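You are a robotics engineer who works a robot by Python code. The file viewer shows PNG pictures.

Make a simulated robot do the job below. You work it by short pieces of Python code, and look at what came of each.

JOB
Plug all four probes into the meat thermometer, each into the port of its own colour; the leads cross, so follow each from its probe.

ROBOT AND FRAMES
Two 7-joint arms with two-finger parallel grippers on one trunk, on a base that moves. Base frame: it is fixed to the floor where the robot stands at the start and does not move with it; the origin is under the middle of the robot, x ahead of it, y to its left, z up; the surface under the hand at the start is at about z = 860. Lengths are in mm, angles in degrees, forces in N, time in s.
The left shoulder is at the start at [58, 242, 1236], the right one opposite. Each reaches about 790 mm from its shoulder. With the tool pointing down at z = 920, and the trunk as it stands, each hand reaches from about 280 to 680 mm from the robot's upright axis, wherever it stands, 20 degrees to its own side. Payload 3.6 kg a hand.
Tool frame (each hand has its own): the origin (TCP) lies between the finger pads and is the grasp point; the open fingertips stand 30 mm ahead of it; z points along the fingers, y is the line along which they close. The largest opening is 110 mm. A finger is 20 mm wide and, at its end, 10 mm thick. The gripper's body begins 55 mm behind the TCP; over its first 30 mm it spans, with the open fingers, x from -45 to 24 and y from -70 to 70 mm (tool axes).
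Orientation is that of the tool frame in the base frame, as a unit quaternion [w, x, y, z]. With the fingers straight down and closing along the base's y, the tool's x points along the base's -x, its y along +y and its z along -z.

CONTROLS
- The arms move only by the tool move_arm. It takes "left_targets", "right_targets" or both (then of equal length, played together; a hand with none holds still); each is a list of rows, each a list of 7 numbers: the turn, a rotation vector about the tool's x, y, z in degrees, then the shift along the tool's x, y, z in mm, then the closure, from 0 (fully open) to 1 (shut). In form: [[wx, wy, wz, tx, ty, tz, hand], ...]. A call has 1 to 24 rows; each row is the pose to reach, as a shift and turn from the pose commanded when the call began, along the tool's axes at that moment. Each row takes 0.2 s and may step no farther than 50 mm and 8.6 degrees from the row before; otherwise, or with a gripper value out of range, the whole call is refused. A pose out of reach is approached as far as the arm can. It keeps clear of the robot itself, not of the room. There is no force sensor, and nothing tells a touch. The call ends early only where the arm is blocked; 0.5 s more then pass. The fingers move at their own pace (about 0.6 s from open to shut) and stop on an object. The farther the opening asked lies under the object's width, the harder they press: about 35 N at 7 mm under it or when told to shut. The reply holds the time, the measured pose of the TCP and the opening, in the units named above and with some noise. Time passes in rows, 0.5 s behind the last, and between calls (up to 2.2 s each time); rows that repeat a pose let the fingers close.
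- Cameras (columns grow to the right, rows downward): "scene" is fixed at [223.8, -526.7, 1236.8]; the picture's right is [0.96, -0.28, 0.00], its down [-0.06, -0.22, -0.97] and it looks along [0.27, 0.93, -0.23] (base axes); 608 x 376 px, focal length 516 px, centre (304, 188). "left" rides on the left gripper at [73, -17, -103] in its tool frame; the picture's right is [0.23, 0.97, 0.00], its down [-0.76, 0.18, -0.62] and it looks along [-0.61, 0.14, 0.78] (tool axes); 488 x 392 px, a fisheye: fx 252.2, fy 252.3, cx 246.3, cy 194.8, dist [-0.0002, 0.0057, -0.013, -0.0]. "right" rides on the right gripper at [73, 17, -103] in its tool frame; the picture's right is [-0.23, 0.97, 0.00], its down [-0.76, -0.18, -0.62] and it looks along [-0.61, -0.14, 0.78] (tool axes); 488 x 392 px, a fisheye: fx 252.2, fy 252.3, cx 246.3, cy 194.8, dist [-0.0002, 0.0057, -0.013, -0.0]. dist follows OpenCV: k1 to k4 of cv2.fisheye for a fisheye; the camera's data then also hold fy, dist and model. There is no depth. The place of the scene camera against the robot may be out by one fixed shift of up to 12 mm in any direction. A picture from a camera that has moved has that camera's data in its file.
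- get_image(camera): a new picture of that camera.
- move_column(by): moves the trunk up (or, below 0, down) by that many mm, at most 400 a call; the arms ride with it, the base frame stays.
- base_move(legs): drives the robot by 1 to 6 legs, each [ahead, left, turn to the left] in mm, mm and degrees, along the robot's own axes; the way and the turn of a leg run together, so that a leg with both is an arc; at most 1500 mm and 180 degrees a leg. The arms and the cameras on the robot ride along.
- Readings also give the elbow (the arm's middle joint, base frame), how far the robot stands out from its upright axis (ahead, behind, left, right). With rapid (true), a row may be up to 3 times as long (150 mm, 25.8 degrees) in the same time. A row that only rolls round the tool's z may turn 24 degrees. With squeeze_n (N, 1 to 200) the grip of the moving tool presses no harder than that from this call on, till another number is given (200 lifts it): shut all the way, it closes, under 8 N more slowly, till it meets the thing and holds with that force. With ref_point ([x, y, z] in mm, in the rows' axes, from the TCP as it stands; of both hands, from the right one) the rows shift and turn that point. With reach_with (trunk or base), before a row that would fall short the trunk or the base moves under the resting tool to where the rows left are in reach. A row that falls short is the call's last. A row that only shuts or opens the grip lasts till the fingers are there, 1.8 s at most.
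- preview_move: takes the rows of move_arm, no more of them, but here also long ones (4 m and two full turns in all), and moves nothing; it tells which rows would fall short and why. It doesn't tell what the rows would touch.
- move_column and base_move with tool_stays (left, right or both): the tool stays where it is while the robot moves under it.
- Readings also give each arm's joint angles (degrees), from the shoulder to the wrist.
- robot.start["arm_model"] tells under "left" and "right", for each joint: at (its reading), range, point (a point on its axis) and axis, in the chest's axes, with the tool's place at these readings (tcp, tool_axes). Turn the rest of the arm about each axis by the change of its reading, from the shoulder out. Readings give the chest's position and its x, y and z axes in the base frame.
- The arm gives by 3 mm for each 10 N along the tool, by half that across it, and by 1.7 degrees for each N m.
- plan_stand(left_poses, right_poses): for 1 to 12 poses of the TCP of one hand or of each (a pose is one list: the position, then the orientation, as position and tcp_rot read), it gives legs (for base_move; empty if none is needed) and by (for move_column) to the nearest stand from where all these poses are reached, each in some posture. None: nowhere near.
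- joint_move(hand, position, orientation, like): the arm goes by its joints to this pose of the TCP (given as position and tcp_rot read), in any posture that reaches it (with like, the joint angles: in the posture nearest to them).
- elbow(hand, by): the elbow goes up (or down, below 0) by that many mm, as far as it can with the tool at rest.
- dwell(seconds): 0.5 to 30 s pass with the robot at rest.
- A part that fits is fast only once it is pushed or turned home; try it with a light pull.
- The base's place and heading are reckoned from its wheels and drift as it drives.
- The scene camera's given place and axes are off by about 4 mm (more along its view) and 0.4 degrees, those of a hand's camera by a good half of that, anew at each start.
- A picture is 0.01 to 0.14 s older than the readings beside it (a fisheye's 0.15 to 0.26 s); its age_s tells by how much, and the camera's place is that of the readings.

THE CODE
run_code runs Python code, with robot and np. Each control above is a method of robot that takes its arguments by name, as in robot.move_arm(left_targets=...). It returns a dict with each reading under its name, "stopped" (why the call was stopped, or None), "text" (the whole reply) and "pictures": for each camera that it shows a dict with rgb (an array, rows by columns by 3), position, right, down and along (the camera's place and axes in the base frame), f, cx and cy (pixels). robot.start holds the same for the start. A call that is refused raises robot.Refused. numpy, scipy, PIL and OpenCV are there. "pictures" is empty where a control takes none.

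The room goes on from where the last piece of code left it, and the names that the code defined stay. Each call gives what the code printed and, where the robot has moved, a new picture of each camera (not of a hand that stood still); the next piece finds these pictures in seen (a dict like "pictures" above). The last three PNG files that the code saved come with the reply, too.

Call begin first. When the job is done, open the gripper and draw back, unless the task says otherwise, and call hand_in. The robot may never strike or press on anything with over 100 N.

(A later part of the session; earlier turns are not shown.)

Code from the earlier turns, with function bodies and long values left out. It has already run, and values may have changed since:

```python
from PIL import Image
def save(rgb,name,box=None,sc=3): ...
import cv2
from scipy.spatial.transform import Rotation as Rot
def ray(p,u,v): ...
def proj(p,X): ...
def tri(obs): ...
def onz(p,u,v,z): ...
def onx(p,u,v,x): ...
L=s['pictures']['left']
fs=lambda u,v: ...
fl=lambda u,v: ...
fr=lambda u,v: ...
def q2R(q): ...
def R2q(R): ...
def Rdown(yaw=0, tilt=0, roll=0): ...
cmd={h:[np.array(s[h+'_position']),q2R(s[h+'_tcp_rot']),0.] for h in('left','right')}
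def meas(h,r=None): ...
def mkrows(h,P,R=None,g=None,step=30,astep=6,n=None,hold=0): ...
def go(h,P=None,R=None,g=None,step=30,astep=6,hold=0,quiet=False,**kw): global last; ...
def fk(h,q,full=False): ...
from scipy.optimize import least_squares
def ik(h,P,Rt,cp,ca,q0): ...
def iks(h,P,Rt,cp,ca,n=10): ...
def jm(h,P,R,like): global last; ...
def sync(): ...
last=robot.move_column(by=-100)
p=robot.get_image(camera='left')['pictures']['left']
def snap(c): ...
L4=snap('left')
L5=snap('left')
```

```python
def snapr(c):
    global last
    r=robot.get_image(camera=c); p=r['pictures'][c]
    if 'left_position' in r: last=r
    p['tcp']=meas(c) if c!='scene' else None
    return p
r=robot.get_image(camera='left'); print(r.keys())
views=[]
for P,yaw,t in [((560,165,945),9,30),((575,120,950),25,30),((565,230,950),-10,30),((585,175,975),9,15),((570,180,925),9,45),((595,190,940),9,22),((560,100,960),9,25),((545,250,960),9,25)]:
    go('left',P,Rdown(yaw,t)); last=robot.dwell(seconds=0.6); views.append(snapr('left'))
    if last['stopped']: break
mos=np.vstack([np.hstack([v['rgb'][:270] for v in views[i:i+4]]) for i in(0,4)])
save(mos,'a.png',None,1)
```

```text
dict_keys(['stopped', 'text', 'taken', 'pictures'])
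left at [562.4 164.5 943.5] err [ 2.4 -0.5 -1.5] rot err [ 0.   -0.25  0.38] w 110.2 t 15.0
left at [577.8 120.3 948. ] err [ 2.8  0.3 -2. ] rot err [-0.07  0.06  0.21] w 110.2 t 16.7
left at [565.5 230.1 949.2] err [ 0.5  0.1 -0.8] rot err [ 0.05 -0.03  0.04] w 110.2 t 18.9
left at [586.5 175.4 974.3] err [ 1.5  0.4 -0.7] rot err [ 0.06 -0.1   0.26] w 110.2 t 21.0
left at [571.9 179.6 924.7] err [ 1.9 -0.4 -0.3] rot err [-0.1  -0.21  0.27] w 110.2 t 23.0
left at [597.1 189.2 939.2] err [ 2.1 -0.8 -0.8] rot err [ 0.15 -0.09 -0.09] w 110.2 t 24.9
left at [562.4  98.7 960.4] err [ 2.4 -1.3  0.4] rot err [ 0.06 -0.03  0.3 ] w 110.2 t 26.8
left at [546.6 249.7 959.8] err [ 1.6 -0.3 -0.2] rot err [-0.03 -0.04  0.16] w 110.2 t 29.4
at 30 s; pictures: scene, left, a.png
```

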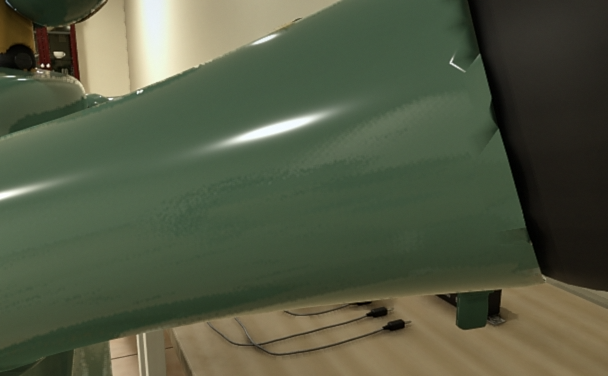

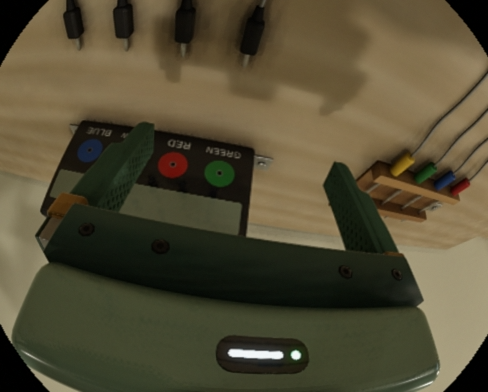

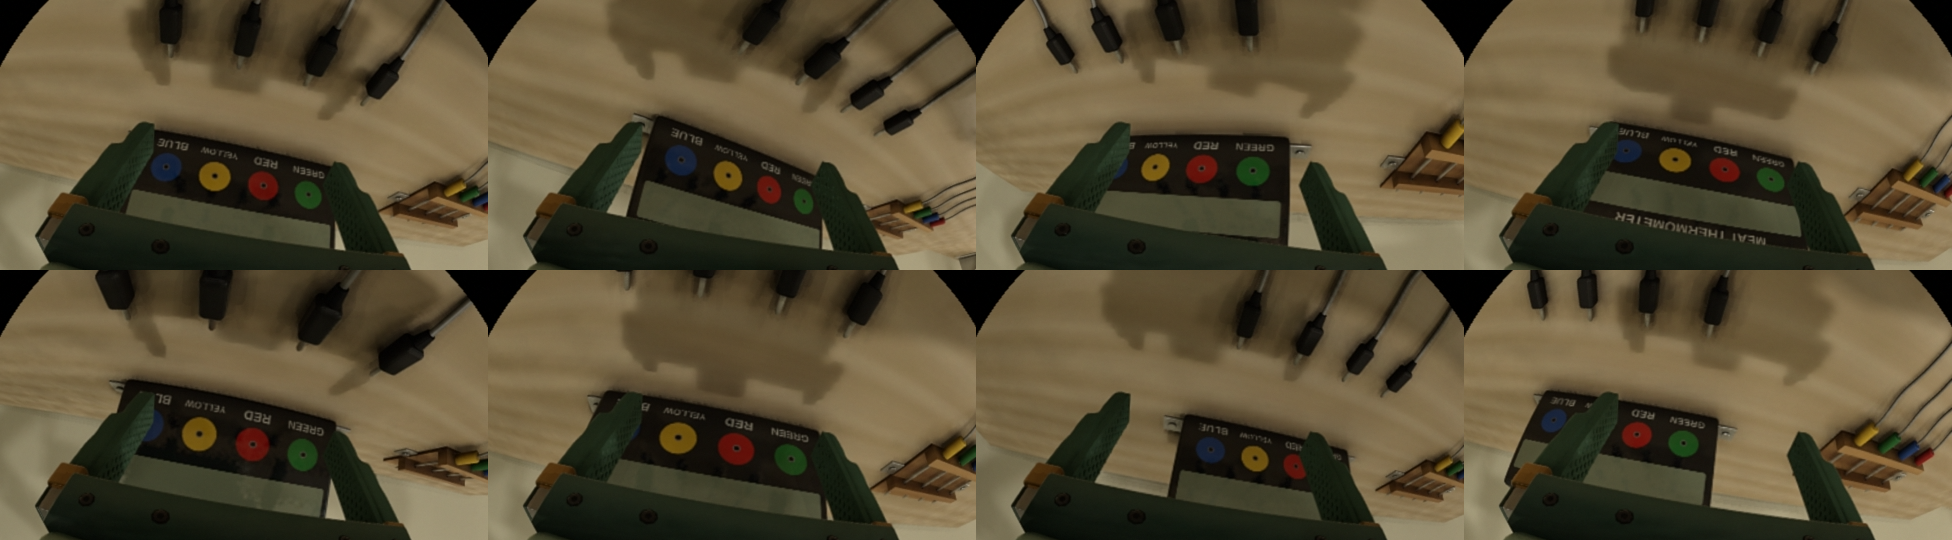

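```python
from scipy import ndimage as ndi
def projN(p,X):
    d=np.asarray(X,float)-p['position']; c=np.stack([d@p['right'],d@p['down'],d@p['along']],-1)
    if p.get('model')=='fisheye':
        r=np.hypot(c[...,0],c[...,1])+1e-12; t=np.arctan2(r,c[...,2]); k=p['dist']; td=t*(1+k[0]*t**2+k[1]*t**4+k[2]*t**6+k[3]*t**8)
        return np.stack([p['cx']+p['f']*td*c[...,0]/r,p['cy']+p['fy']*td*c[...,1]/r],-1)
    return np.stack([p['cx']+p['f']*c[...,0]/c[...,2],p['cy']+p['f']*c[...,1]/c[...,2]],-1)
def rect(p,C,a,b,ha,hb,res=0.2):
    A,B=np.meshgrid(np.arange(-ha,ha+1e-6,res),np.arange(-hb,hb+1e-6,res))
    uv=projN(p,np.array(C)+A[...,None]*np.array(a)+B[...,None]*np.array(b)).astype(np.float32)
    return cv2.remap(np.ascontiguousarray(p['rgb']).astype(np.float32),uv[...,0],uv[...,1],cv2.INTER_CUBIC),A,B
psi=np.radians(9);U=np.array([np.cos(psi),np.sin(psi),0]);V=np.array([-np.sin(psi),np.cos(psi),0]);Z=np.array([0,0,1.])
ports={'B':np.array([663,117,900.]),'Y':np.array([656,162,900.]),'R':np.array([649,207,900.]),'G':np.array([642,252,900.])}
def score(im,c):
    r,g,b=im[...,0],im[...,1],im[...,2]
    return {'B':b-r,'Y':(r+g)/2-b,'R':r-g,'G':g-r}[c]
def disc(p,c,C=None,minfrac=0.5):
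    C=ports[c].copy() if C is None else C.copy()
    for it in range(3):
        im,A,B=rect(p,C,V,Z,22,22,0.25); sc=ndi.gaussian_filter(score(im,c),1.5)
        if it==0:
            hi=np.median(sc[np.hypot(A,B)<9]); m=sc>hi*0.7
            lab,n=ndi.label(m)
            if n==0: return None
            k=np.argmax(ndi.sum(m&(np.hypot(A,B)<12),lab,range(1,n+1)))+1; m=(lab==k)&(np.hypot(A,B)<21)
            C=C+A[m].mean()*V+B[m].mean()*Z; continue
        pts=[]
        rr=np.arange(9,19,0.1)
        for th in np.radians(np.arange(0,360,5)):
            pr=ndi.map_coordinates(sc,[(rr*np.sin(th)+22)/.25,(rr*np.cos(th)+22)/.25],order=1)
            hi=pr[:12].mean();lo=pr[-12:].mean()
            if hi-lo<12: continue
            mid=(hi+lo)/2;i=np.argmax(pr<mid)
            if i==0: continue
            r_=rr[i-1]+0.1*(pr[i-1]-mid)/(pr[i-1]-pr[i]); pts.append((r_*np.cos(th),r_*np.sin(th)))
        if len(pts)<72*minfrac: return None
        pts=np.array(pts)
        f=least_squares(lambda x:np.hypot(pts[:,0]-x[0],pts[:,1]-x[1])-x[2],[0,0,14],loss='cauchy',f_scale=0.25)
        C=C+f.x[0]*V+f.x[1]*Z
    return projN(p,C),f.x[2],(np.abs(f.fun)<0.5).sum()/72,C
obs=[]
for i,v in enumerate(views):
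    for c in 'BYRG':
        d=disc(v,c)
        if d: print(i,c,d[0],round(d[1],2),round(d[2],2),d[3])
        if d and d[2]>0.85: obs.append((i,c,d[0]))
```

```text
0 B [165.62 166.39] 14.11 1.0 [662.71 118.85 897.25]
0 Y [214.32 175.62] 14.32 1.0 [655.72 163.78 897.3 ]
0 R [262.91 185.08] 14.32 1.0 [648.71 208.86 897.27]
0 G [307.97 194.2 ] 14.32 1.0 [641.66 254.18 897.29]
1 B [192.69 159.55] 14.19 1.0 [662.71 118.81 897.74]
1 Y [239.8  175.09] 14.28 1.0 [655.73 163.73 897.74]
1 R [280.96 189.  ] 14.23 1.0 [648.72 208.76 897.71]
1 G [315.28 200.85] 14.17 1.0 [641.7  253.89 897.66]
2 Y [178.76 166.69] 14.27 1.0 [655.85 162.94 898.34]
2 R [225.14 168.13] 14.24 1.0 [648.87 207.79 898.37]
2 G [276.51 170.48] 14.32 1.0 [641.85 252.93 898.49]
3 B [161.52 150.19] 14.38 0.69 [663.01 116.91 897.85]
3 Y [210.74 159.22] 14.42 1.0 [655.97 162.16 897.83]
3 R [260.24 169.08] 14.35 1.0 [648.92 207.48 897.84]
3 G [306.41 178.87] 14.42 1.0 [641.85 252.97 897.72]
4 Y [198.82 163.49] 14.27 1.0 [655.82 163.14 900.15]
4 R [252.24 173.87] 14.23 1.0 [648.83 208.1  900.21]
4 G [302.49 184.29] 14.28 1.0 [641.78 253.39 900.3 ]
5 Y [189.71 167.13] 14.4 1.0 [656.   162.01 898.35]
5 R [247.88 177.96] 14.4 1.0 [648.93 207.43 898.39]
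5 G [302.62 188.79] 14.47 1.0 [641.84 253.03 898.49]
6 B [234.13 179.2 ] 14.37 1.0 [662.61 119.48 896.71]
6 Y [278.67 187.92] 14.43 1.0 [655.54 164.9  896.76]
6 R [319.21 196.03] 14.33 0.72 [648.47 210.35 896.74]
7 B [ 89.26 149.76] 14.18 1.0 [662.91 117.59 897.82]
7 R [172.36 164.09] 14.25 1.0 [648.95 207.34 897.77]
7 G [219.14 172.79] 14.35 1.0 [641.93 252.42 897.81]
at 30 s; pictures: none, as the robot has not moved
```

```python
def corr(p,x):
    M=np.stack([p['right'],p['down'],p['along']],1)
    u_,_,vt=np.linalg.svd(M);M=u_@vt
    M2=M@Rot.from_rotvec(x[:3],degrees=True).as_matrix()
    q=dict(p);q['position']=p['position']+M@x[3:6];q['right'],q['down'],q['along']=M2.T
    return q
idx={'B':-1.5,'Y':-.5,'R':.5,'G':1.5}
def portpos(y,c):
    a=np.radians(y[3]);return y[:3]+idx[c]*y[4]*np.array([-np.sin(a),np.cos(a),0])
def fit(views,obs,sp=0.3,sr=0.08):
    nv=len(views)
    def f(x):
        cs=[corr(corr(v,x[:6]),x[11+6*i:17+6*i]) for i,v in enumerate(views)]
        r=[(projN(cs[i],portpos(x[6:11],c))-uv)/0.1 for i,c,uv in obs]
        return np.r_[np.concatenate(r),x[:3]/0.3,x[3:6]/2,(x[11:].reshape(-1,6)/np.array([sr]*3+[sp]*3)).ravel()]
    r=least_squares(f,np.r_[np.zeros(6),652,185,898,9,45,np.zeros(6*nv)])
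    cov=np.linalg.inv(r.jac.T@r.jac)
    print('cam',r.x[:6],np.sqrt(np.diag(cov))[:6]);print('ports',r.x[6:11],np.sqrt(np.diag(cov))[6:11]);print(r.x[11:].reshape(-1,6));print('rms px',np.sqrt(np.mean(r.fun[:2*len(obs)]**2))*0.1)
    return r.x
X=fit(views,obs)
for v in views:
    P,Rm=v['tcp'];print(Rm.T@(v['position']-P),Rm.T@v['along']*100)
```

```text
cam [-0.35 -0.36 -0.15  1.92  1.14  0.89] [0.18 0.14 0.09 1.16 1.09 1.08]
ports [650.49 186.16 901.85   8.93  44.88] [0.71 0.95 0.97 0.19 0.15]
[[-0.12 -0.09  0.   -0.29  0.43 -0.33]
 [-0.08  0.07 -0.05 -0.02  0.33 -0.53]
 [ 0.05 -0.09  0.01 -0.28 -0.16 -0.1 ]
 [ 0.06  0.13  0.04  0.52 -0.26  0.16]
 [ 0.15 -0.01 -0.02  0.03 -0.57  0.26]
 [ 0.03  0.07 -0.02  0.35 -0.14  0.51]
 [-0.13 -0.05 -0.01 -0.14  0.42  0.12]
 [ 0.01 -0.05  0.02 -0.13 -0.03 -0.07]]
rms px 0.04728370156407788
[  74.55  -16.81 -101.8 ] [-60.61  14.22  78.25]
[  74.45  -17.23 -102.41] [-60.61  14.31  78.25]
[  72.83  -16.94 -102.99] [-60.53  14.32  78.3 ]
[  73.81  -17.93 -103.83] [-60.68  14.01  78.25]
[  73.7   -16.71 -103.71] [-60.68  14.15  78.21]
[  74.32  -17.13 -103.96] [-60.76  14.26  78.13]
[  74.77  -16.57 -102.34] [-60.44  14.36  78.36]
[  74.3   -17.64 -102.56] [-60.51  14.15  78.35]
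at 30 s; pictures: none, as the robot has not moved
```

```python
XL=X[:6].copy(); psi=np.radians(X[9]);U=np.array([np.cos(psi),np.sin(psi),0]);V=np.array([-np.sin(psi),np.cos(psi),0])
for c in 'BYRG': ports[c]=portpos(X[6:11],c)
print(ports)
C0=X[6:9].copy()
cv_=[corr(corr(v,XL),X[11+6*i:17+6*i]) for i,v in enumerate(views)]
c4=corr(L4,XL);c5=corr(L5,XL)
f4=lambda u,v:(c4,100+(u+.5)/5-.5,60+(v+.5)/5-.5); f5=lambda u,v:(c5,100+(u+.5)/4-.5,(v+.5)/4-.5)
print('tip2',tri([f4(553,522),f5(556,274)]));print('tip3',tri([f4(828,578),f5(821,342)]));print('tip4',tri([f4(1082,632),f5(1047,420)]))
print('rear2',tri([f4(615,232),f5(627,12)]));print('rear3',tri([f4(927,303),f5(955,115)]))
from PIL import ImageDraw
def show(im,name=None,gain=1.0,gamma=1.0,grid=None,ha=None,hb=None,res=None,marks=()):
    a=np.clip(255*(np.clip(im,0,None)*gain/255)**gamma,0,255).astype(np.uint8); I=Image.fromarray(a); d=ImageDraw.Draw(I)
    if grid:
        for t in np.arange(-(ha//grid)*grid,ha+1e-6,grid):
            x=(t+ha)/res; d.line([(x,0),(x,6)],fill=(0,255,255)); d.text((x+2,6),'%d'%t,fill=(0,255,255))
        for t in np.arange(-(hb//grid)*grid,hb+1e-6,grid):
            y=(t+hb)/res; d.line([(0,y),(6,y)],fill=(0,255,255)); d.text((8,y-5),'%d'%t,fill=(0,255,255))
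    for (a_,b_) in marks:
        x=(a_+ha)/res;y=(b_+hb)/res; d.line([(x-4,y),(x+4,y)],fill=(255,0,255)); d.line([(x,y-4),(x,y+4)],fill=(255,0,255))
    if name: I.save(name)
    return np.array(I)
im,_,_=rect(cv_[3],C0,-V,-Z,110,90,0.2); show(im,'a.png',1.3,0.8,10,110,90,0.2)
ims=[]
for p in (c4,c5,cv_[2]):
    im,_,_=rect(p,(530,165,873),-V,-U,95,35,0.15); ims.append(show(im,None,1.3,0.6,10,95,35,0.15))
Image.fromarray(np.vstack(ims)).save('b.png')
```

```text
{'B': array([660.94, 119.65, 901.85]), 'Y': array([653.97, 163.99, 901.85]), 'R': array([647.01, 208.33, 901.85]), 'G': array([640.05, 252.67, 901.85])}
tip2 (array([561.68, 150.74, 863.33]), array([0.45, 0.45]))
tip3 (array([556.17, 197.15, 860.9 ]), array([0.24, 0.24]))
tip4 (array([549.39, 243.97, 859.98]), array([0.26, 0.26]))
rear2 (array([513.75, 143.64, 858.69]), array([0.69, 0.69]))
rear3 (array([506.13, 190.69, 858.92]), array([0.25, 0.25]))
at 30 s; pictures: a.png, b.png
```

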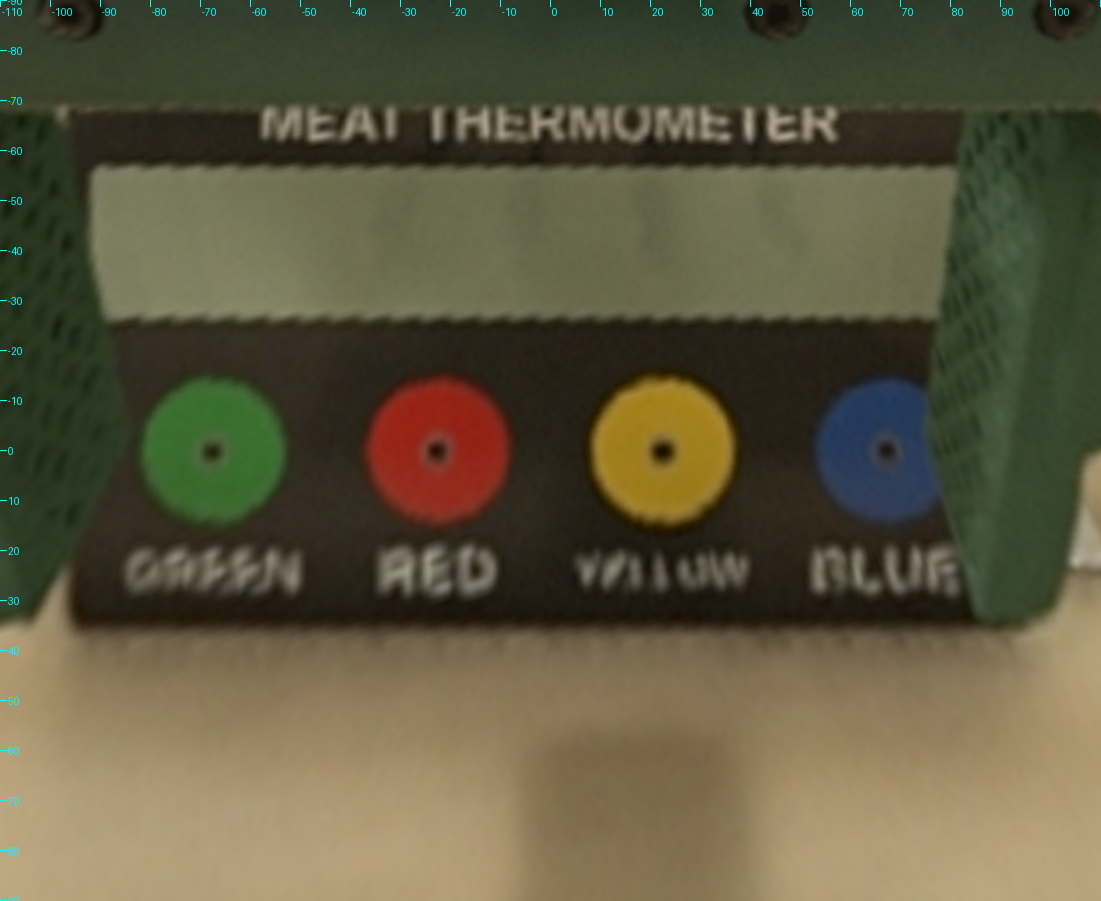

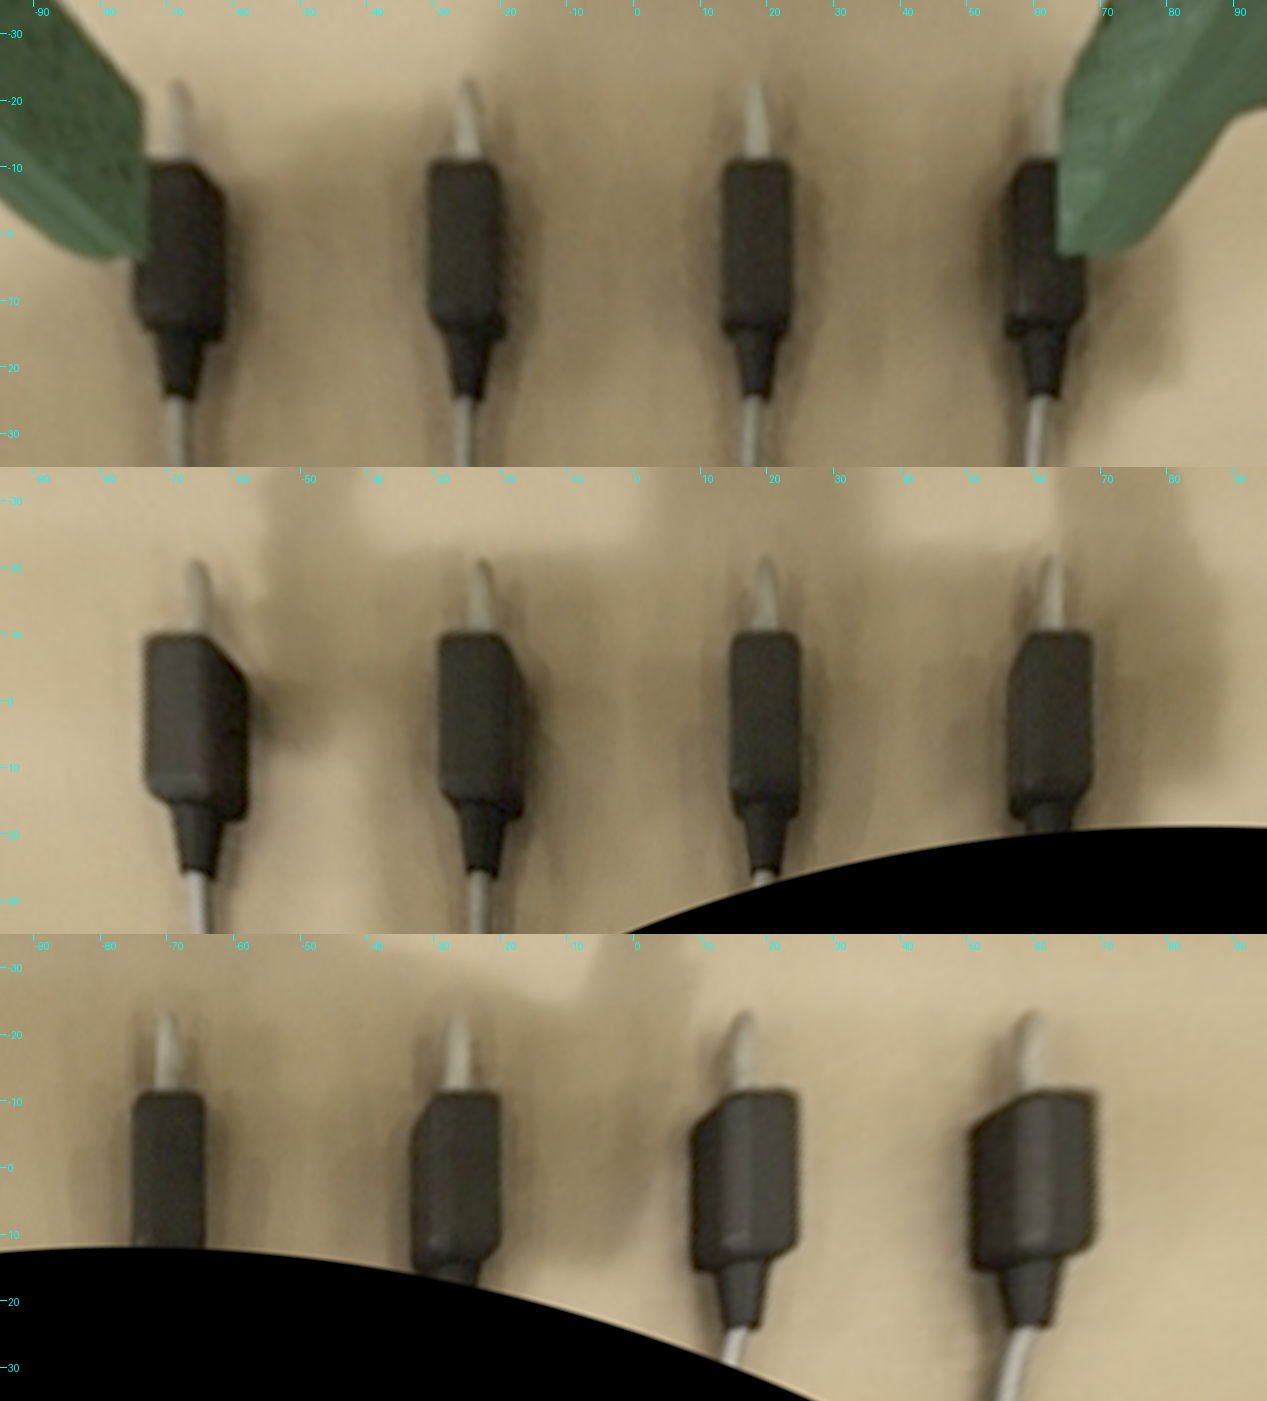

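```python
camoff={'left':np.array([73,-17,-103.]),'right':np.array([73,17,-103.])}
def obs_pose(T,dist,az,el,tilt,yawoff=0):
    a=np.radians(az);e=np.radians(el)
    d=np.cos(e)*(np.sin(a)*U+np.cos(a)*V)-np.sin(e)*Z
    cam=np.array(T)-dist*d; yaw=np.degrees(np.arctan2(d[1],d[0]))+yawoff
    Rm=Rdown(yaw,tilt); return cam-Rm@camoff['right'],Rm,cam
cp=np.array(last['chest position']);ca=last['chest axes']
for T,az,yo in [(ports['G'],25,0),(ports['B'],25,0),(ports['G'],30,-15),(ports['B'],30,-15),((530,185,866),10,-15)]:
    P,Rm,cam=obs_pose(T,260,az,20,55,yo); print(P,cam)
    for o in iks('right',P,Rm,cp,ca,10): print('   ',o[0].round(),o[2].round())
```

```text
[623.69 134.5  991.5 ] [572.4   17.9  990.78]
    [ 84.   3. -66.  64. 100. -59.  -9.] [ 394. -231. 1053.]
    [ 96.   5. -87.  64. -86.  44. 142.] [ 403. -244. 1104.]
[644.58   1.48 991.5 ] [ 593.29 -115.12  990.78]
    [ 125.   11. -142.   72. -145.  -36.  -85.] [ 385. -286. 1234.]
    [ 93.  24. -82.  72. -81.  52. 127.] [ 386. -342. 1096.]
    [ 75.  15. -47.  72. 104. -77. -14.] [ 374. -304. 1012.]
    [ 64. -22.  14.  72. 163. 124.  77.] [ 340. -132.  978.]
[640.27 116.72 991.5 ] [552.19  24.69 990.78]
    [ 112.    5. -113.   74. -104.   23. -157.] [ 401. -246. 1179.]
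    [ 127.   -6. -140.   74.   35.    2.  100.] [ 379. -193. 1246.]
    [  76.    2.  -56.   74. -148.   66.  166.] [ 380. -228. 1013.]
    [ 128.   -7. -141.   74. -119.   -3. -101.] [ 377. -188. 1249.]
[661.16 -16.31 991.5 ] [ 573.09 -108.33  990.78]
    [  73.   19.  -50.   82. -135.   68.  154.] [ 366. -324. 1005.]
    [ 125.   16. -136.   82.   -1.    8.  116.] [ 379. -311. 1238.]
    [ 77.  22. -57.  82.  85. -62.  12.] [ 370. -337. 1024.]
[576.71  57.32 955.64] [525.42 -59.28 954.93]
    [ 72.  18. -60.  88.  93. -63.  -2.] [ 364. -316.  996.]
    [ 116.   17. -124.   88.  -25.   13.  119.] [ 391. -309. 1194.]
at 30 s; pictures: none, as the robot has not moved
```

```python
go('left',(520,240,980),Rdown(9,12))
Rm=Rdown(70,58)
for o in iks('right',(520,-130,1090),Rm,cp,ca,14): print('   ',o[0].round(),o[2].round())
jm('right',(520,-130,1090),Rm,[90,25,-65,90,95,-70,-5])
```

```text
left at [520.  239.4 978.8] err [ 0.  -0.6 -1.2] rot err [0.07 0.02 0.24] w 110.2 t 31.2
    [ 70.  47. -37. 113. 118. -80.   8.] [ 297. -458. 1035.]
    [-32. 131.  41. 113. -20.  28. 109.] [ 259. -466. 1276.]
time: 36.2
left_position: [519.8, 238.9, 978.6]
left_tcp_rot: [0.104, -0.08, 0.991, 0.009]
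left_gripper_width: 110.2
left_joint angles: [121.5, 49.5, -108.5, 110.4, 117.8, -93.5, 97.2]
left_elbow: [304.3, 464.6, 1195.1]
right_position: [520.1, -130.4, 1089.8]
right_tcp_rot: [0.397, -0.5, 0.717, 0.279]
right_gripper_width: 110.0
right_joint angles: [111.4, 59.6, -90.3, 113.1, 131.3, -47.1, -12.6]
right_elbow: [271.2, -498.5, 1160.3]
trunk travel left (down, up): [-246.0, 517.0]
robot x, y, heading: [-3.2, -2.1, 0.0]
stands out: [592.0, 271.0, 533.0, 561.0]
chest position: [72.9, -0.0, 1131.9]
chest axes: [[0.9795, 0.0, -0.2015], [0.0, 1.0, 0.0], [0.2015, 0.0, 0.9795]]
at 36 s; pictures: scene, right, left
```

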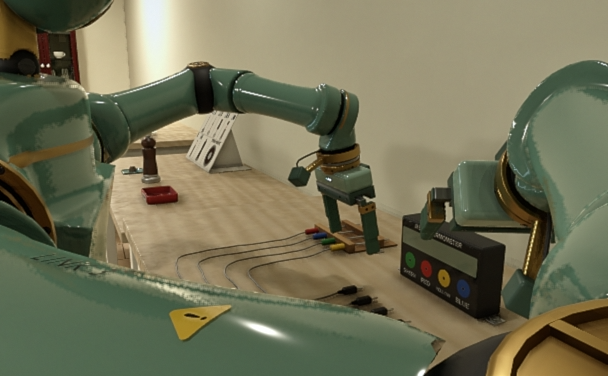

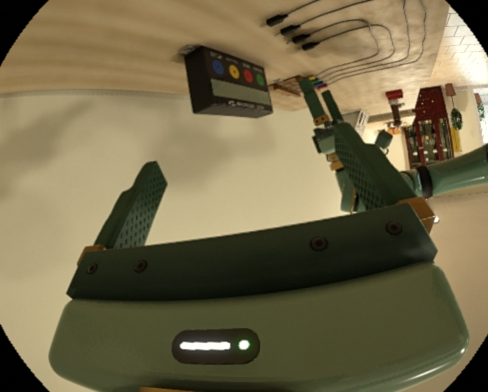

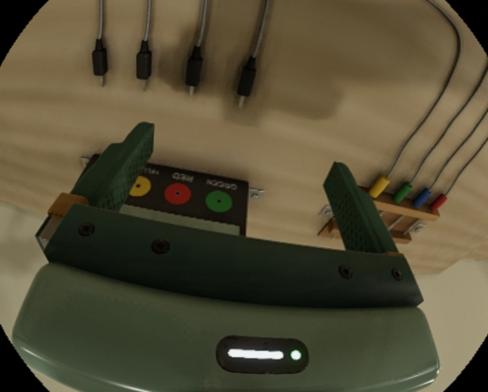

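```python
L6=seen['left']
go('right',g=1.0,hold=3)
P,Rm,cam=obs_pose((525,235,870),290,12,16,58); print(P,cam)
rows,_=mkrows('right',P,Rm); print(robot.preview_move(right_targets=rows)['text'])
go('right',P+[0,-60,50],Rm); go('right',P,Rm)
def tippose(tip,Rm): return np.array(tip,float)-30*Rm[:,2]
RG=Rdown(psi*180/np.pi,12)
go('left',tippose((516,234,900),RG),RG,g=1-32/110,hold=2); last=robot.dwell(seconds=0.5)
print(last['text'])
pl=snapr('left');pr=snapr('right')
save(pl['rgb'],'a.png',(150,60,350,260),5); save(pr['rgb'][::-1,::-1],'b.png',(150,220,390,392),5)
```

```text
right at [ 520.8 -128.5 1090.1] err [0.8 1.5 0.1] rot err [-0.15  0.02 -0.32] w 0.0 t 37.8
[533.78  81.58 957.26] [510.05 -43.36 949.93]
every row is in reach
right at [ 532.6   22.5 1006.8] err [-1.18  0.92 -0.46] rot err [ 0.14  0.13 -0.  ] w 0.0 t 39.6
right at [532.3  81.4 957.1] err [-1.48 -0.18 -0.16] rot err [-0.04  0.17 -0.07] w 0.0 t 40.7
left at [511.5 233.7 927.9] err [ 1.66  0.67 -1.44] rot err [0.17 0.15 0.32] w 32.2 t 41.7
time: 42.2
left_position: [511.7, 233.7, 928.0]
left_tcp_rot: [0.103, -0.08, 0.991, 0.009]
left_gripper_width: 32.2
left_joint angles: [115.4, 49.3, -110.0, 112.7, 109.1, -88.4, 99.3]
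left_elbow: [309.9, 458.3, 1173.2]
right_position: [532.5, 81.5, 956.9]
right_tcp_rot: [0.352, -0.6, 0.636, 0.334]
right_gripper_width: 0.0
right_joint angles: [93.5, 22.5, -91.8, 89.7, 123.4, -37.7, -27.6]
right_elbow: [387.1, -332.0, 1087.7]
trunk travel left (down, up): [-246.0, 517.0]
robot x, y, heading: [-3.2, -2.1, 0.0]
stands out: [587.0, 271.0, 532.0, 396.0]
chest position: [73.8, -0.5, 1132.1]
chest axes: [[0.9796, 0.0, -0.2009], [0.0, 1.0, -0.0001], [0.2009, 0.0001, 0.9796]]
at 42 s; pictures: scene, right, left, a.png, b.png
```

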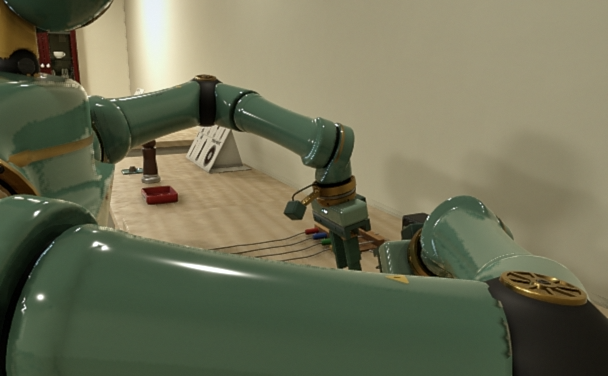

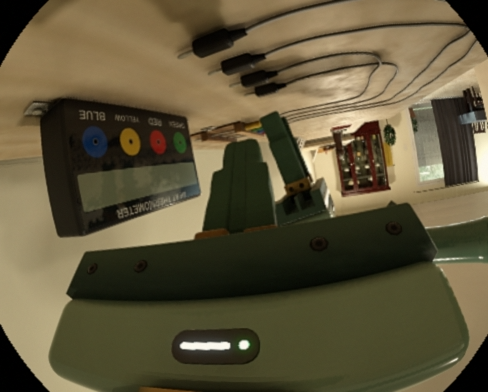

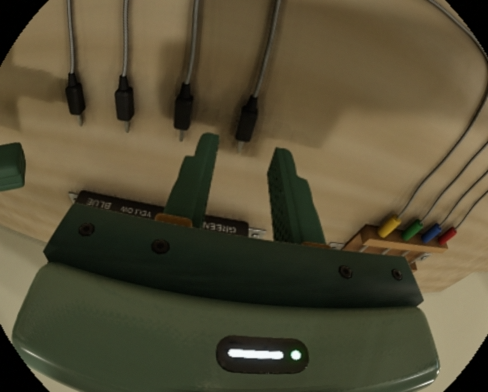

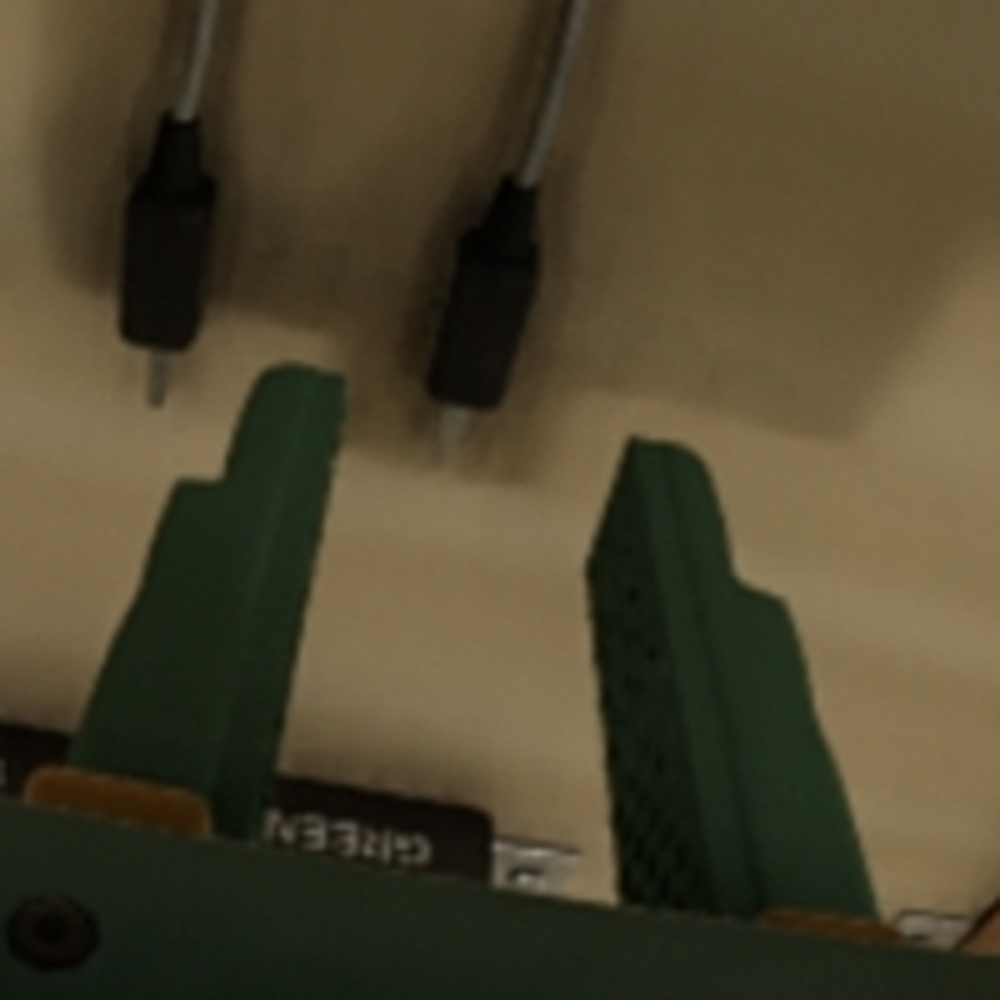

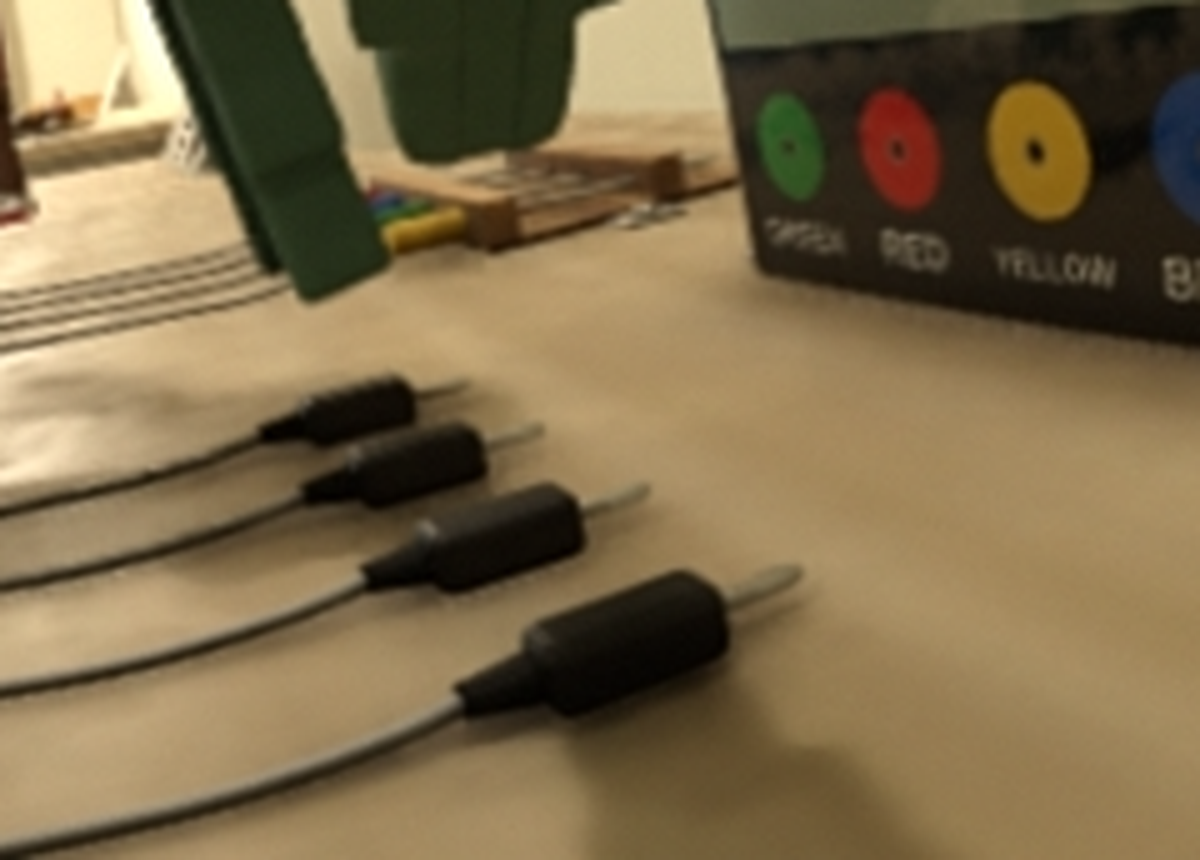

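```python
gl=lambda p,u,v,x0=150,y0=60,k=5:(p,x0+(u+.5)/k-.5,y0+(v+.5)/k-.5)
gr=lambda p,u,v,x0=150,y0=220,k=5:(p,487-(x0+(u+.5)/k-.5),391-(y0+(v+.5)/k-.5))
cl=corr(pl,XL)
for c in 'BYRG':
    d=disc(pr,c); print(c,d, projN(pr,ports[c]))
for nm,a,b in [('tip4',(446,462),(470,384)),('tip3',(155,406),(543,429)),('rear4',(524,184),(261,434)),('rear3',(181,117),(304,492))]:
    print(nm,tri([gl(cl,*a),gr(pr,*b)]),tri([gl(pl,*a),gr(pr,*b)]))
P,Rm=pl['tcp']
for x in(10,-10):
    F=P+Rm@[x,-26,30]; uv=projN(pr,F); print('finger',F,((487-uv[0]-150+.5)*5-.5,(391-uv[1]-220+.5)*5-.5))
for x,y in[(10,-16),(10,16),(-10,16)]:
    F=P+Rm@[x,y,30]; print('fingerL',(projN(pl,F)-[150,60]+.5)*5-.5,(projN(cl,F)-[150,60]+.5)*5-.5)
```

```text
B (array([ 94.95, 141.25]), np.float64(13.8227819965769), np.float64(1.0), array([660.99, 119.35, 899.17])) [ 95.63 144.28]
Y (array([130.06, 141.18]), np.float64(13.923958739198007), np.float64(1.0), array([654.11, 163.16, 899.16])) [131.07 143.82]
R (array([157.76, 141.6 ]), np.float64(13.836008912846928), np.float64(1.0), array([647.18, 207.24, 899.13])) [158.77 143.95]
G (array([179.48, 142.09]), np.float64(13.825659611386296), np.float64(0.9166666666666666), array([640.27, 251.23, 898.92])) [180.52 144.33]
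tip4 (array([547.54, 238.36, 865.47]), array([1.16, 1.16])) (array([546.53, 237.01, 865.11]), array([0.03, 0.03]))
tip3 (array([553.77, 192.71, 866.41]), array([1.19, 1.19])) (array([552.69, 191.38, 866.09]), array([0.05, 0.05]))
rear4 (array([498.26, 230.39, 866.23]), array([0.33, 0.33])) (array([497.34, 228.97, 866.09]), array([0.78, 0.78]))
rear3 (array([505.21, 185.33, 866.85]), array([0.12, 0.12])) (array([504.27, 183.97, 866.77]), array([0.98, 0.98]))
finger [512.3  207.5  896.55] (np.float64(300.9779497093636), np.float64(312.25190269866187))
finger [531.62 210.64 900.66] (np.float64(389.2048127351033), np.float64(270.37751490712805))
fingerL [379.81 371.01] [371.38 352.08]
fingerL [643.91 427.08] [637.25 408.73]
fingerL [598.08 562.57] [591.87 545.53]
at 42 s; pictures: none, as the robot has not moved
```

```python
def gox(h,P,Rm,tol=0.3,n=2,**kw):
    P=np.array(P,float)
    p,Rq=meas(h); eP=p-cmd[h][0]; eR=Rq@cmd[h][1].T
    if np.linalg.norm(eP)>5: eP*=0
    r=go(h,P-eP,eR.T@Rm,quiet=True,hold=1,**kw)
    for i in range(n):
        if r['stopped']: break
        p,Rq=meas(h); e=p-P; eR=Rq@Rm.T
        if np.linalg.norm(e)<tol and np.linalg.norm(Rot.from_matrix(eR).as_rotvec(degrees=True))<0.3: break
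        if np.linalg.norm(e)>5: print('large error',e); break
        r=go(h,cmd[h][0]-e,eR.T@cmd[h][1],quiet=True,hold=1)
    p,Rq=meas(h); print(h,'tip',p+30*Rq[:,2],'err',p-P,'rot',Rot.from_matrix(Rq@Rm.T).as_rotvec(degrees=True),'w',r[h+'_gripper_width'],'t',r['time'])
    return r
def look(lbox=(170,80,320,220),rc=None,k=7,gam=0.7):
    global pl,pr,last
    last=robot.dwell(seconds=0.5)
    pl=snapr('left');pr=snapr('right')
    g=lambda a:(255*(np.asarray(a)/255.)**gam)
    save(g(pl['rgb']),'a.png',lbox,k)
    if rc is None: P,Rm=pl['tcp']; rc=P+30*Rm[:,2]
    uv=projN(pr,rc); x0=int(487-uv[0])-70; y0=int(391-uv[1])-45
    save(g(pr['rgb'])[::-1,::-1],'b.png',(x0,y0,x0+140,y0+90),8)
    global RB; RB=(x0,y0,8); print('rbox',RB)
gox('left',tippose((520,235,880),RG),RG)
gox('left',tippose((520,235,867),RG),RG,step=8)
look()
```

```text
left tip [521.32 234.42 879.33] err [ 1.46 -0.63 -0.64] rot [0.05 0.26 0.3 ] w 32.2 t 44.1
left tip [521.52 236.03 865.46] err [ 1.46  1.17 -1.54] rot [-0.21 -0.1  -0.3 ] w 32.2 t 45.9
rbox (152, 256, 8)
at 46 s; pictures: scene, left, a.png, b.png
```

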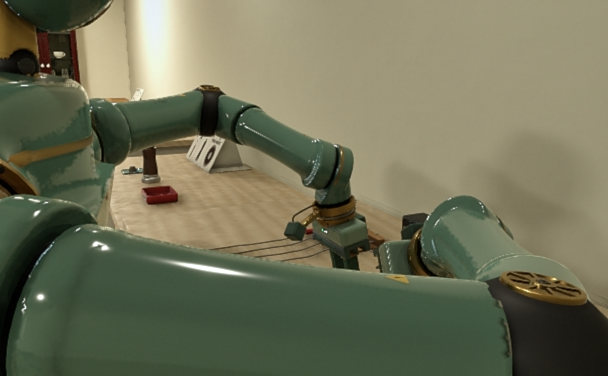

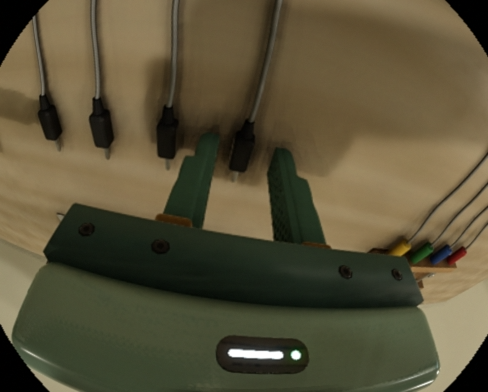

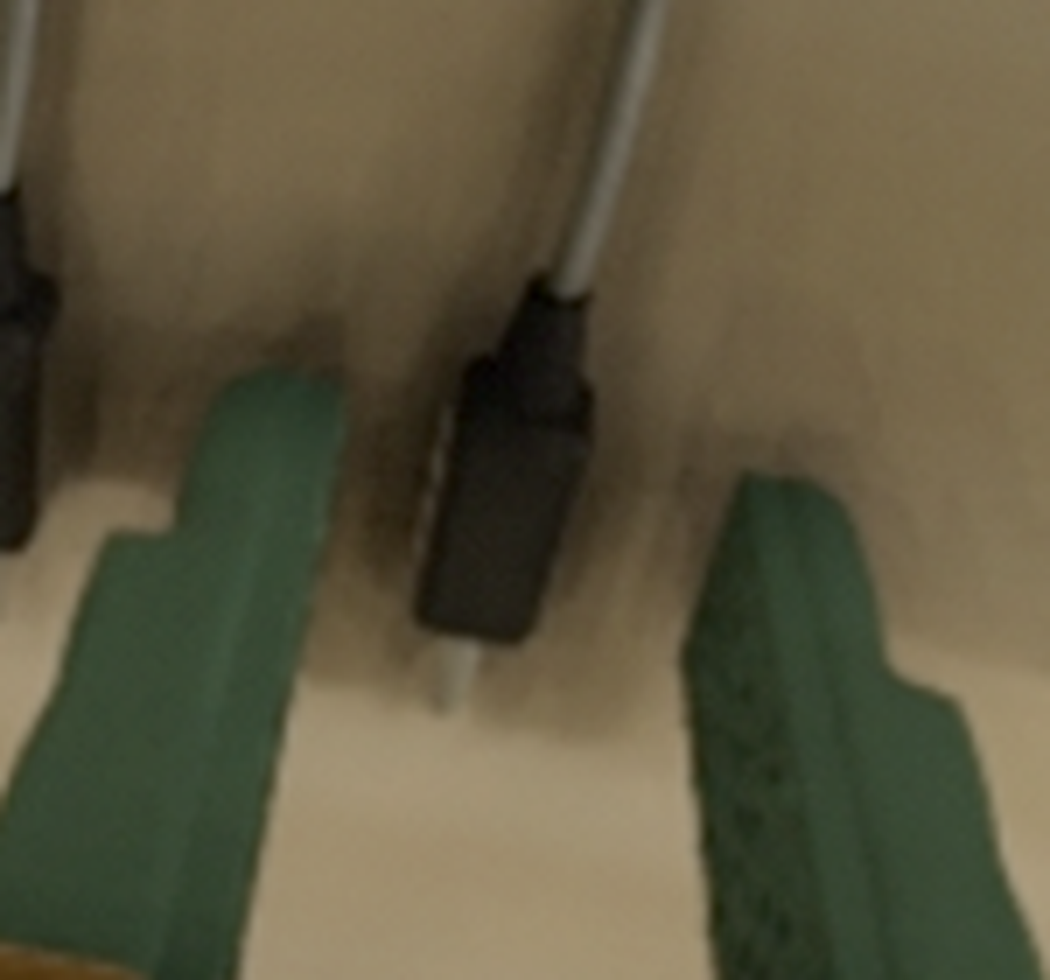

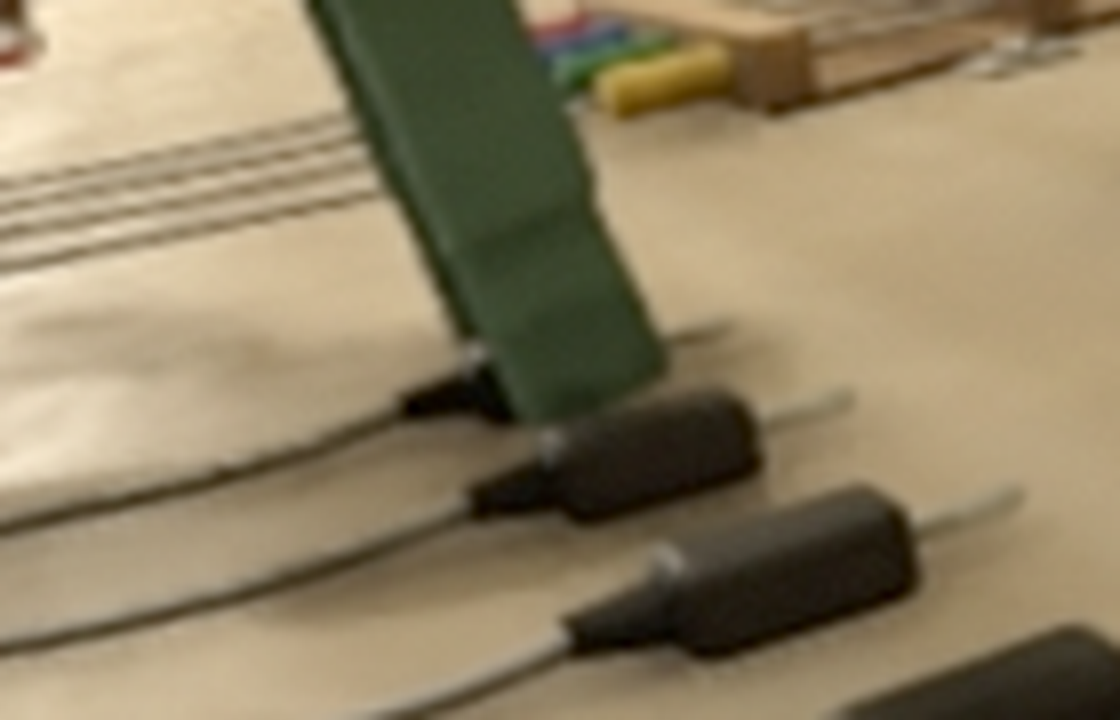

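```python
def rel(h,d,w=(0,0,0),g=None,hold=0,step=10,**kw):
    # shift d (base axes) of the commanded pose, turn w (base axes, deg) about the TCP
    return go(h,cmd[h][0]+np.array(d,float),Rot.from_rotvec(w,degrees=True).as_matrix()@cmd[h][1],g,step=step,hold=hold,quiet=True,**kw)
rel('left',(0,0,20))
def st():
    p=snap('left');P,Rm=meas('left'); return P,p['position']
P0,c0=st();cm0=cmd['left'][0].copy()
for d in [(0,0,0),(0,0,0),(1,0,0),(1,0,0),(1,0,0),(-1,0,0),(-1,0,0),(-1,0,0),(0,1,0),(0,1,0),(0,-1,0),(0,-1,0),(0,0,1),(0,0,1),(0,0,-1),(0,0,-1),(0,0,-1)]:
    r=rel('left',d); P,c=st(); print(cmd['left'][0]-cm0,P-P0,c-c0,r['left_joint angles'],r['chest position'])
```

```text
[0. 0. 0.] [ 0.3 -1.   0.3] [0.5 0.5 1.6] [113.1, 49.7, -109.8, 112.5, 106.3, -86.9, 98.4] [73.8, -0.5, 1132.1]
[0. 0. 0.] [ 0.3 -1.1  0.3] [0.5 0.5 1.5] [113.1, 49.7, -109.8, 112.5, 106.3, -86.9, 98.4] [73.8, -0.5, 1132.1]
[1. 0. 0.] [1.5 0.1 0. ] [0.3 0.3 1.8] [113.2, 49.7, -109.7, 112.4, 106.4, -86.9, 98.3] [73.8, -0.5, 1132.1]
[2. 0. 0.] [ 2.5 -0.8 -1.8] [2.2 0.3 0.7] [113.0, 49.4, -109.7, 112.0, 106.4, -86.8, 98.1] [73.9, -0.5, 1132.1]
[3. 0. 0.] [ 3.4 -0.2 -0.2] [ 3.9 -0.5  1.1] [113.0, 49.4, -109.7, 111.8, 106.5, -86.8, 98.0] [73.8, -0.5, 1132.1]
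[2. 0. 0.] [3.2 0.1 0.2] [ 3.6 -0.2  1.5] [113.1, 49.5, -109.7, 111.9, 106.5, -86.9, 98.0] [73.9, -0.5, 1132.1]
[1. 0. 0.] [-0.1 -0.8  1.5] [0.5 0.8 1.8] [113.1, 49.6, -109.7, 112.3, 106.4, -86.9, 98.2] [73.8, -0.5, 1132.1]
[0. 0. 0.] [ 0.9 -1.6  0.3] [ 0.  -0.4  0.8] [113.1, 49.6, -109.7, 112.4, 106.3, -86.9, 98.3] [73.8, -0.5, 1132.1]
[0. 1. 0.] [-0.5  1.1  0.4] [1.1 1.6 1. ] [113.1, 49.9, -109.7, 112.5, 106.3, -86.9, 98.2] [73.8, -0.4, 1132.1]
[0. 2. 0.] [-0.8  0.8 -0.9] [0.6 1.9 1.3] [113.1, 50.0, -109.7, 112.7, 106.3, -87.0, 98.2] [73.8, -0.5, 1132.1]
[0. 1. 0.] [-0.7  0.8 -0.9] [0.6 1.9 1.3] [113.2, 50.1, -109.7, 112.7, 106.3, -87.0, 98.2] [73.9, -0.5, 1132.1]
[0. 0. 0.] [ 1.  -1.8  0.3] [ 1.1 -0.5  1.1] [113.0, 49.6, -109.7, 112.4, 106.3, -86.9, 98.3] [73.9, -0.5, 1132.1]
[0. 0. 1.] [-0.2 -1.9  1.3] [0.2 0.9 1.3] [113.2, 49.8, -109.7, 112.6, 106.4, -87.0, 98.4] [73.8, -0.5, 1132.1]
[0. 0. 2.] [ 0.2 -0.3  1.6] [1.1 0.3 1.9] [113.3, 49.8, -109.7, 112.5, 106.5, -87.1, 98.3] [73.8, -0.5, 1132.1]
[0. 0. 1.] [ 0.2 -0.3  1.6] [1.1 0.3 1.9] [113.3, 49.8, -109.7, 112.5, 106.5, -87.1, 98.3] [73.8, -0.5, 1132.1]
[0. 0. 0.] [ 0.4 -0.1  0.5] [0.1 0.3 2.5] [113.1, 49.7, -109.7, 112.5, 106.3, -87.0, 98.4] [73.8, -0.5, 1132.1]
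[ 0.  0. -1.] [ 1.2 -0.4  0.5] [ 0.9  0.9 -0.3] [113.0, 49.7, -109.7, 112.4, 106.2, -86.9, 98.3] [73.8, -0.5, 1132.1]
at 56 s; pictures: scene, left
```

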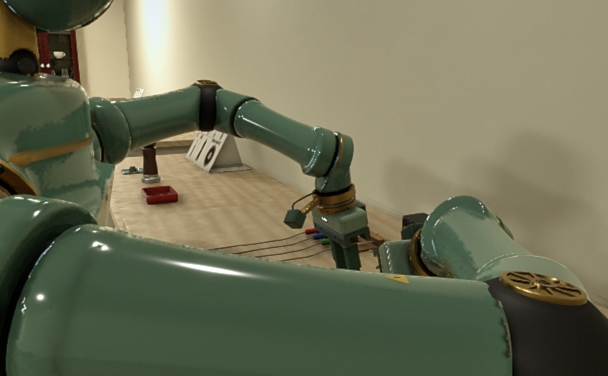

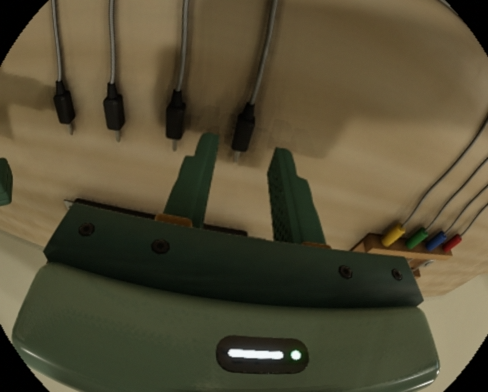

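```python
def onplane(o3,P0,n):
    o,d=ray(*o3); return o+d*((np.array(P0)-o)@n)/(d@n)
def uvz(X): X=np.array(X)-C0; return np.array([X@U,X@V,X[2]+C0[2]])
def W(u,v,z): return C0*[1,1,0]+u*U+v*V+z*Z
P,Rm=pl['tcp']; tip=P+30*Rm[:,2]
print('tip',tip,uvz(tip),'cmd now',cmd['left'][0]+30*cmd['left'][1][:,2])
for a in[(535,430),(670,370)]: print(uvz(onplane(gr(pr,*a,*RB),tip-26.5*V,V)))
p3=np.array([553,192,866]);p4=np.array([547,237.7,865.5]);p2=p3-45*V
print('plug3',uvz(p3),'plug4',uvz(p4))
for nm,a,pp in[('3 bot rear',(590,524),p3-5.5*V),('3 bot front',(764,470),p3-5.5*V),('3 tip',(856,396),p3),('3 rear',(470,505),p3),('2 bot rear',(705,660),p2-5.5*V),('2 bot front',(921,580),p2-5.5*V),('2 tip',(1026,491),p2),('2 rear',(563,637),p2),('2 top far rear',(665,545),p2+5.5*V),('2 top far front',(870,480),p2+5.5*V),('4 tip',(735,325),p4),('4 rear',(402,407),p4)]:
    print(nm,uvz(onplane(gr(pr,*a,*RB),pp,V)))
```

```text
tip [521.42 236.   865.47] [-119.78   69.26  865.47] cmd now [517.99 235.75 885.66]
[-130.74   42.76  866.12]
[-111.73   42.76  869.19]
plug3 [-95.41  20.9  866.  ] plug4 [-94.24  66.98 865.5 ]
3 bot rear [-131.89   15.4   862.23]
3 bot front [-110.19   15.4   862.52]
3 tip [-95.22  20.9  866.08]
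3 rear [-144.12   20.9   866.44]
2 bot rear [-132.99  -29.6   862.88]
2 bot front [-110.22  -29.6   863.65]
2 tip [-95.15 -24.1  866.52]
2 rear [-144.67  -24.1   867.12]
2 top far rear [-131.68  -18.6   871.24]
2 top far front [-109.45  -18.6   871.26]
4 tip [-94.81  66.98 865.21]
4 rear [-143.87   66.98  866.13]
at 56 s; pictures: none, as the robot has not moved
```

```python
print('top',uvz(onplane((pr,58,237),C0,U)),uvz(onplane((pr,198,197),C0,U)),uvz(onplane((pr,48,100),C0,U)))
YAW=np.degrees(psi); RG=Rdown(YAW,8)
def gt(u,v,z,Rm=None,**kw):
    Rm=cmd['left'][1] if Rm is None else Rm
    r=go('left',tippose(W(u,v,z),Rm),Rm,quiet=True,**kw); p,Rq=meas('left')
    print('cmd',np.array([u,v,z]),'read',uvz(p+30*Rq[:,2]),'rot',Rot.from_matrix(Rq@Rm.T).as_rotvec(degrees=True),'w',r['left_gripper_width']); return r
for v in(67,-67):
    rows,_=mkrows('left',tippose(W(-10,v,896),RG),RG); print(robot.preview_move(left_targets=rows)['text'])
gt(-125,68,880,RG,g=1-26/110,hold=1); gt(-125,68,863.2,step=5)
look()
```

```text
top [   0.   -120.89  966.86] [ -0.    84.07 973.42] [   0.   -112.38  865.25]
every row is in reach
every row is in reach
cmd [-125   68  880] read [-124.11   68.03  879.62] rot [ 0.08 -0.39  0.28] w 25.9
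cmd [-125.    68.   863.2] read [-123.44   67.31  862.  ] rot [ 0.05 -0.17  0.39] w 25.9
rbox (150, 260, 8)
at 58 s; pictures: scene, left, a.png, b.png
```

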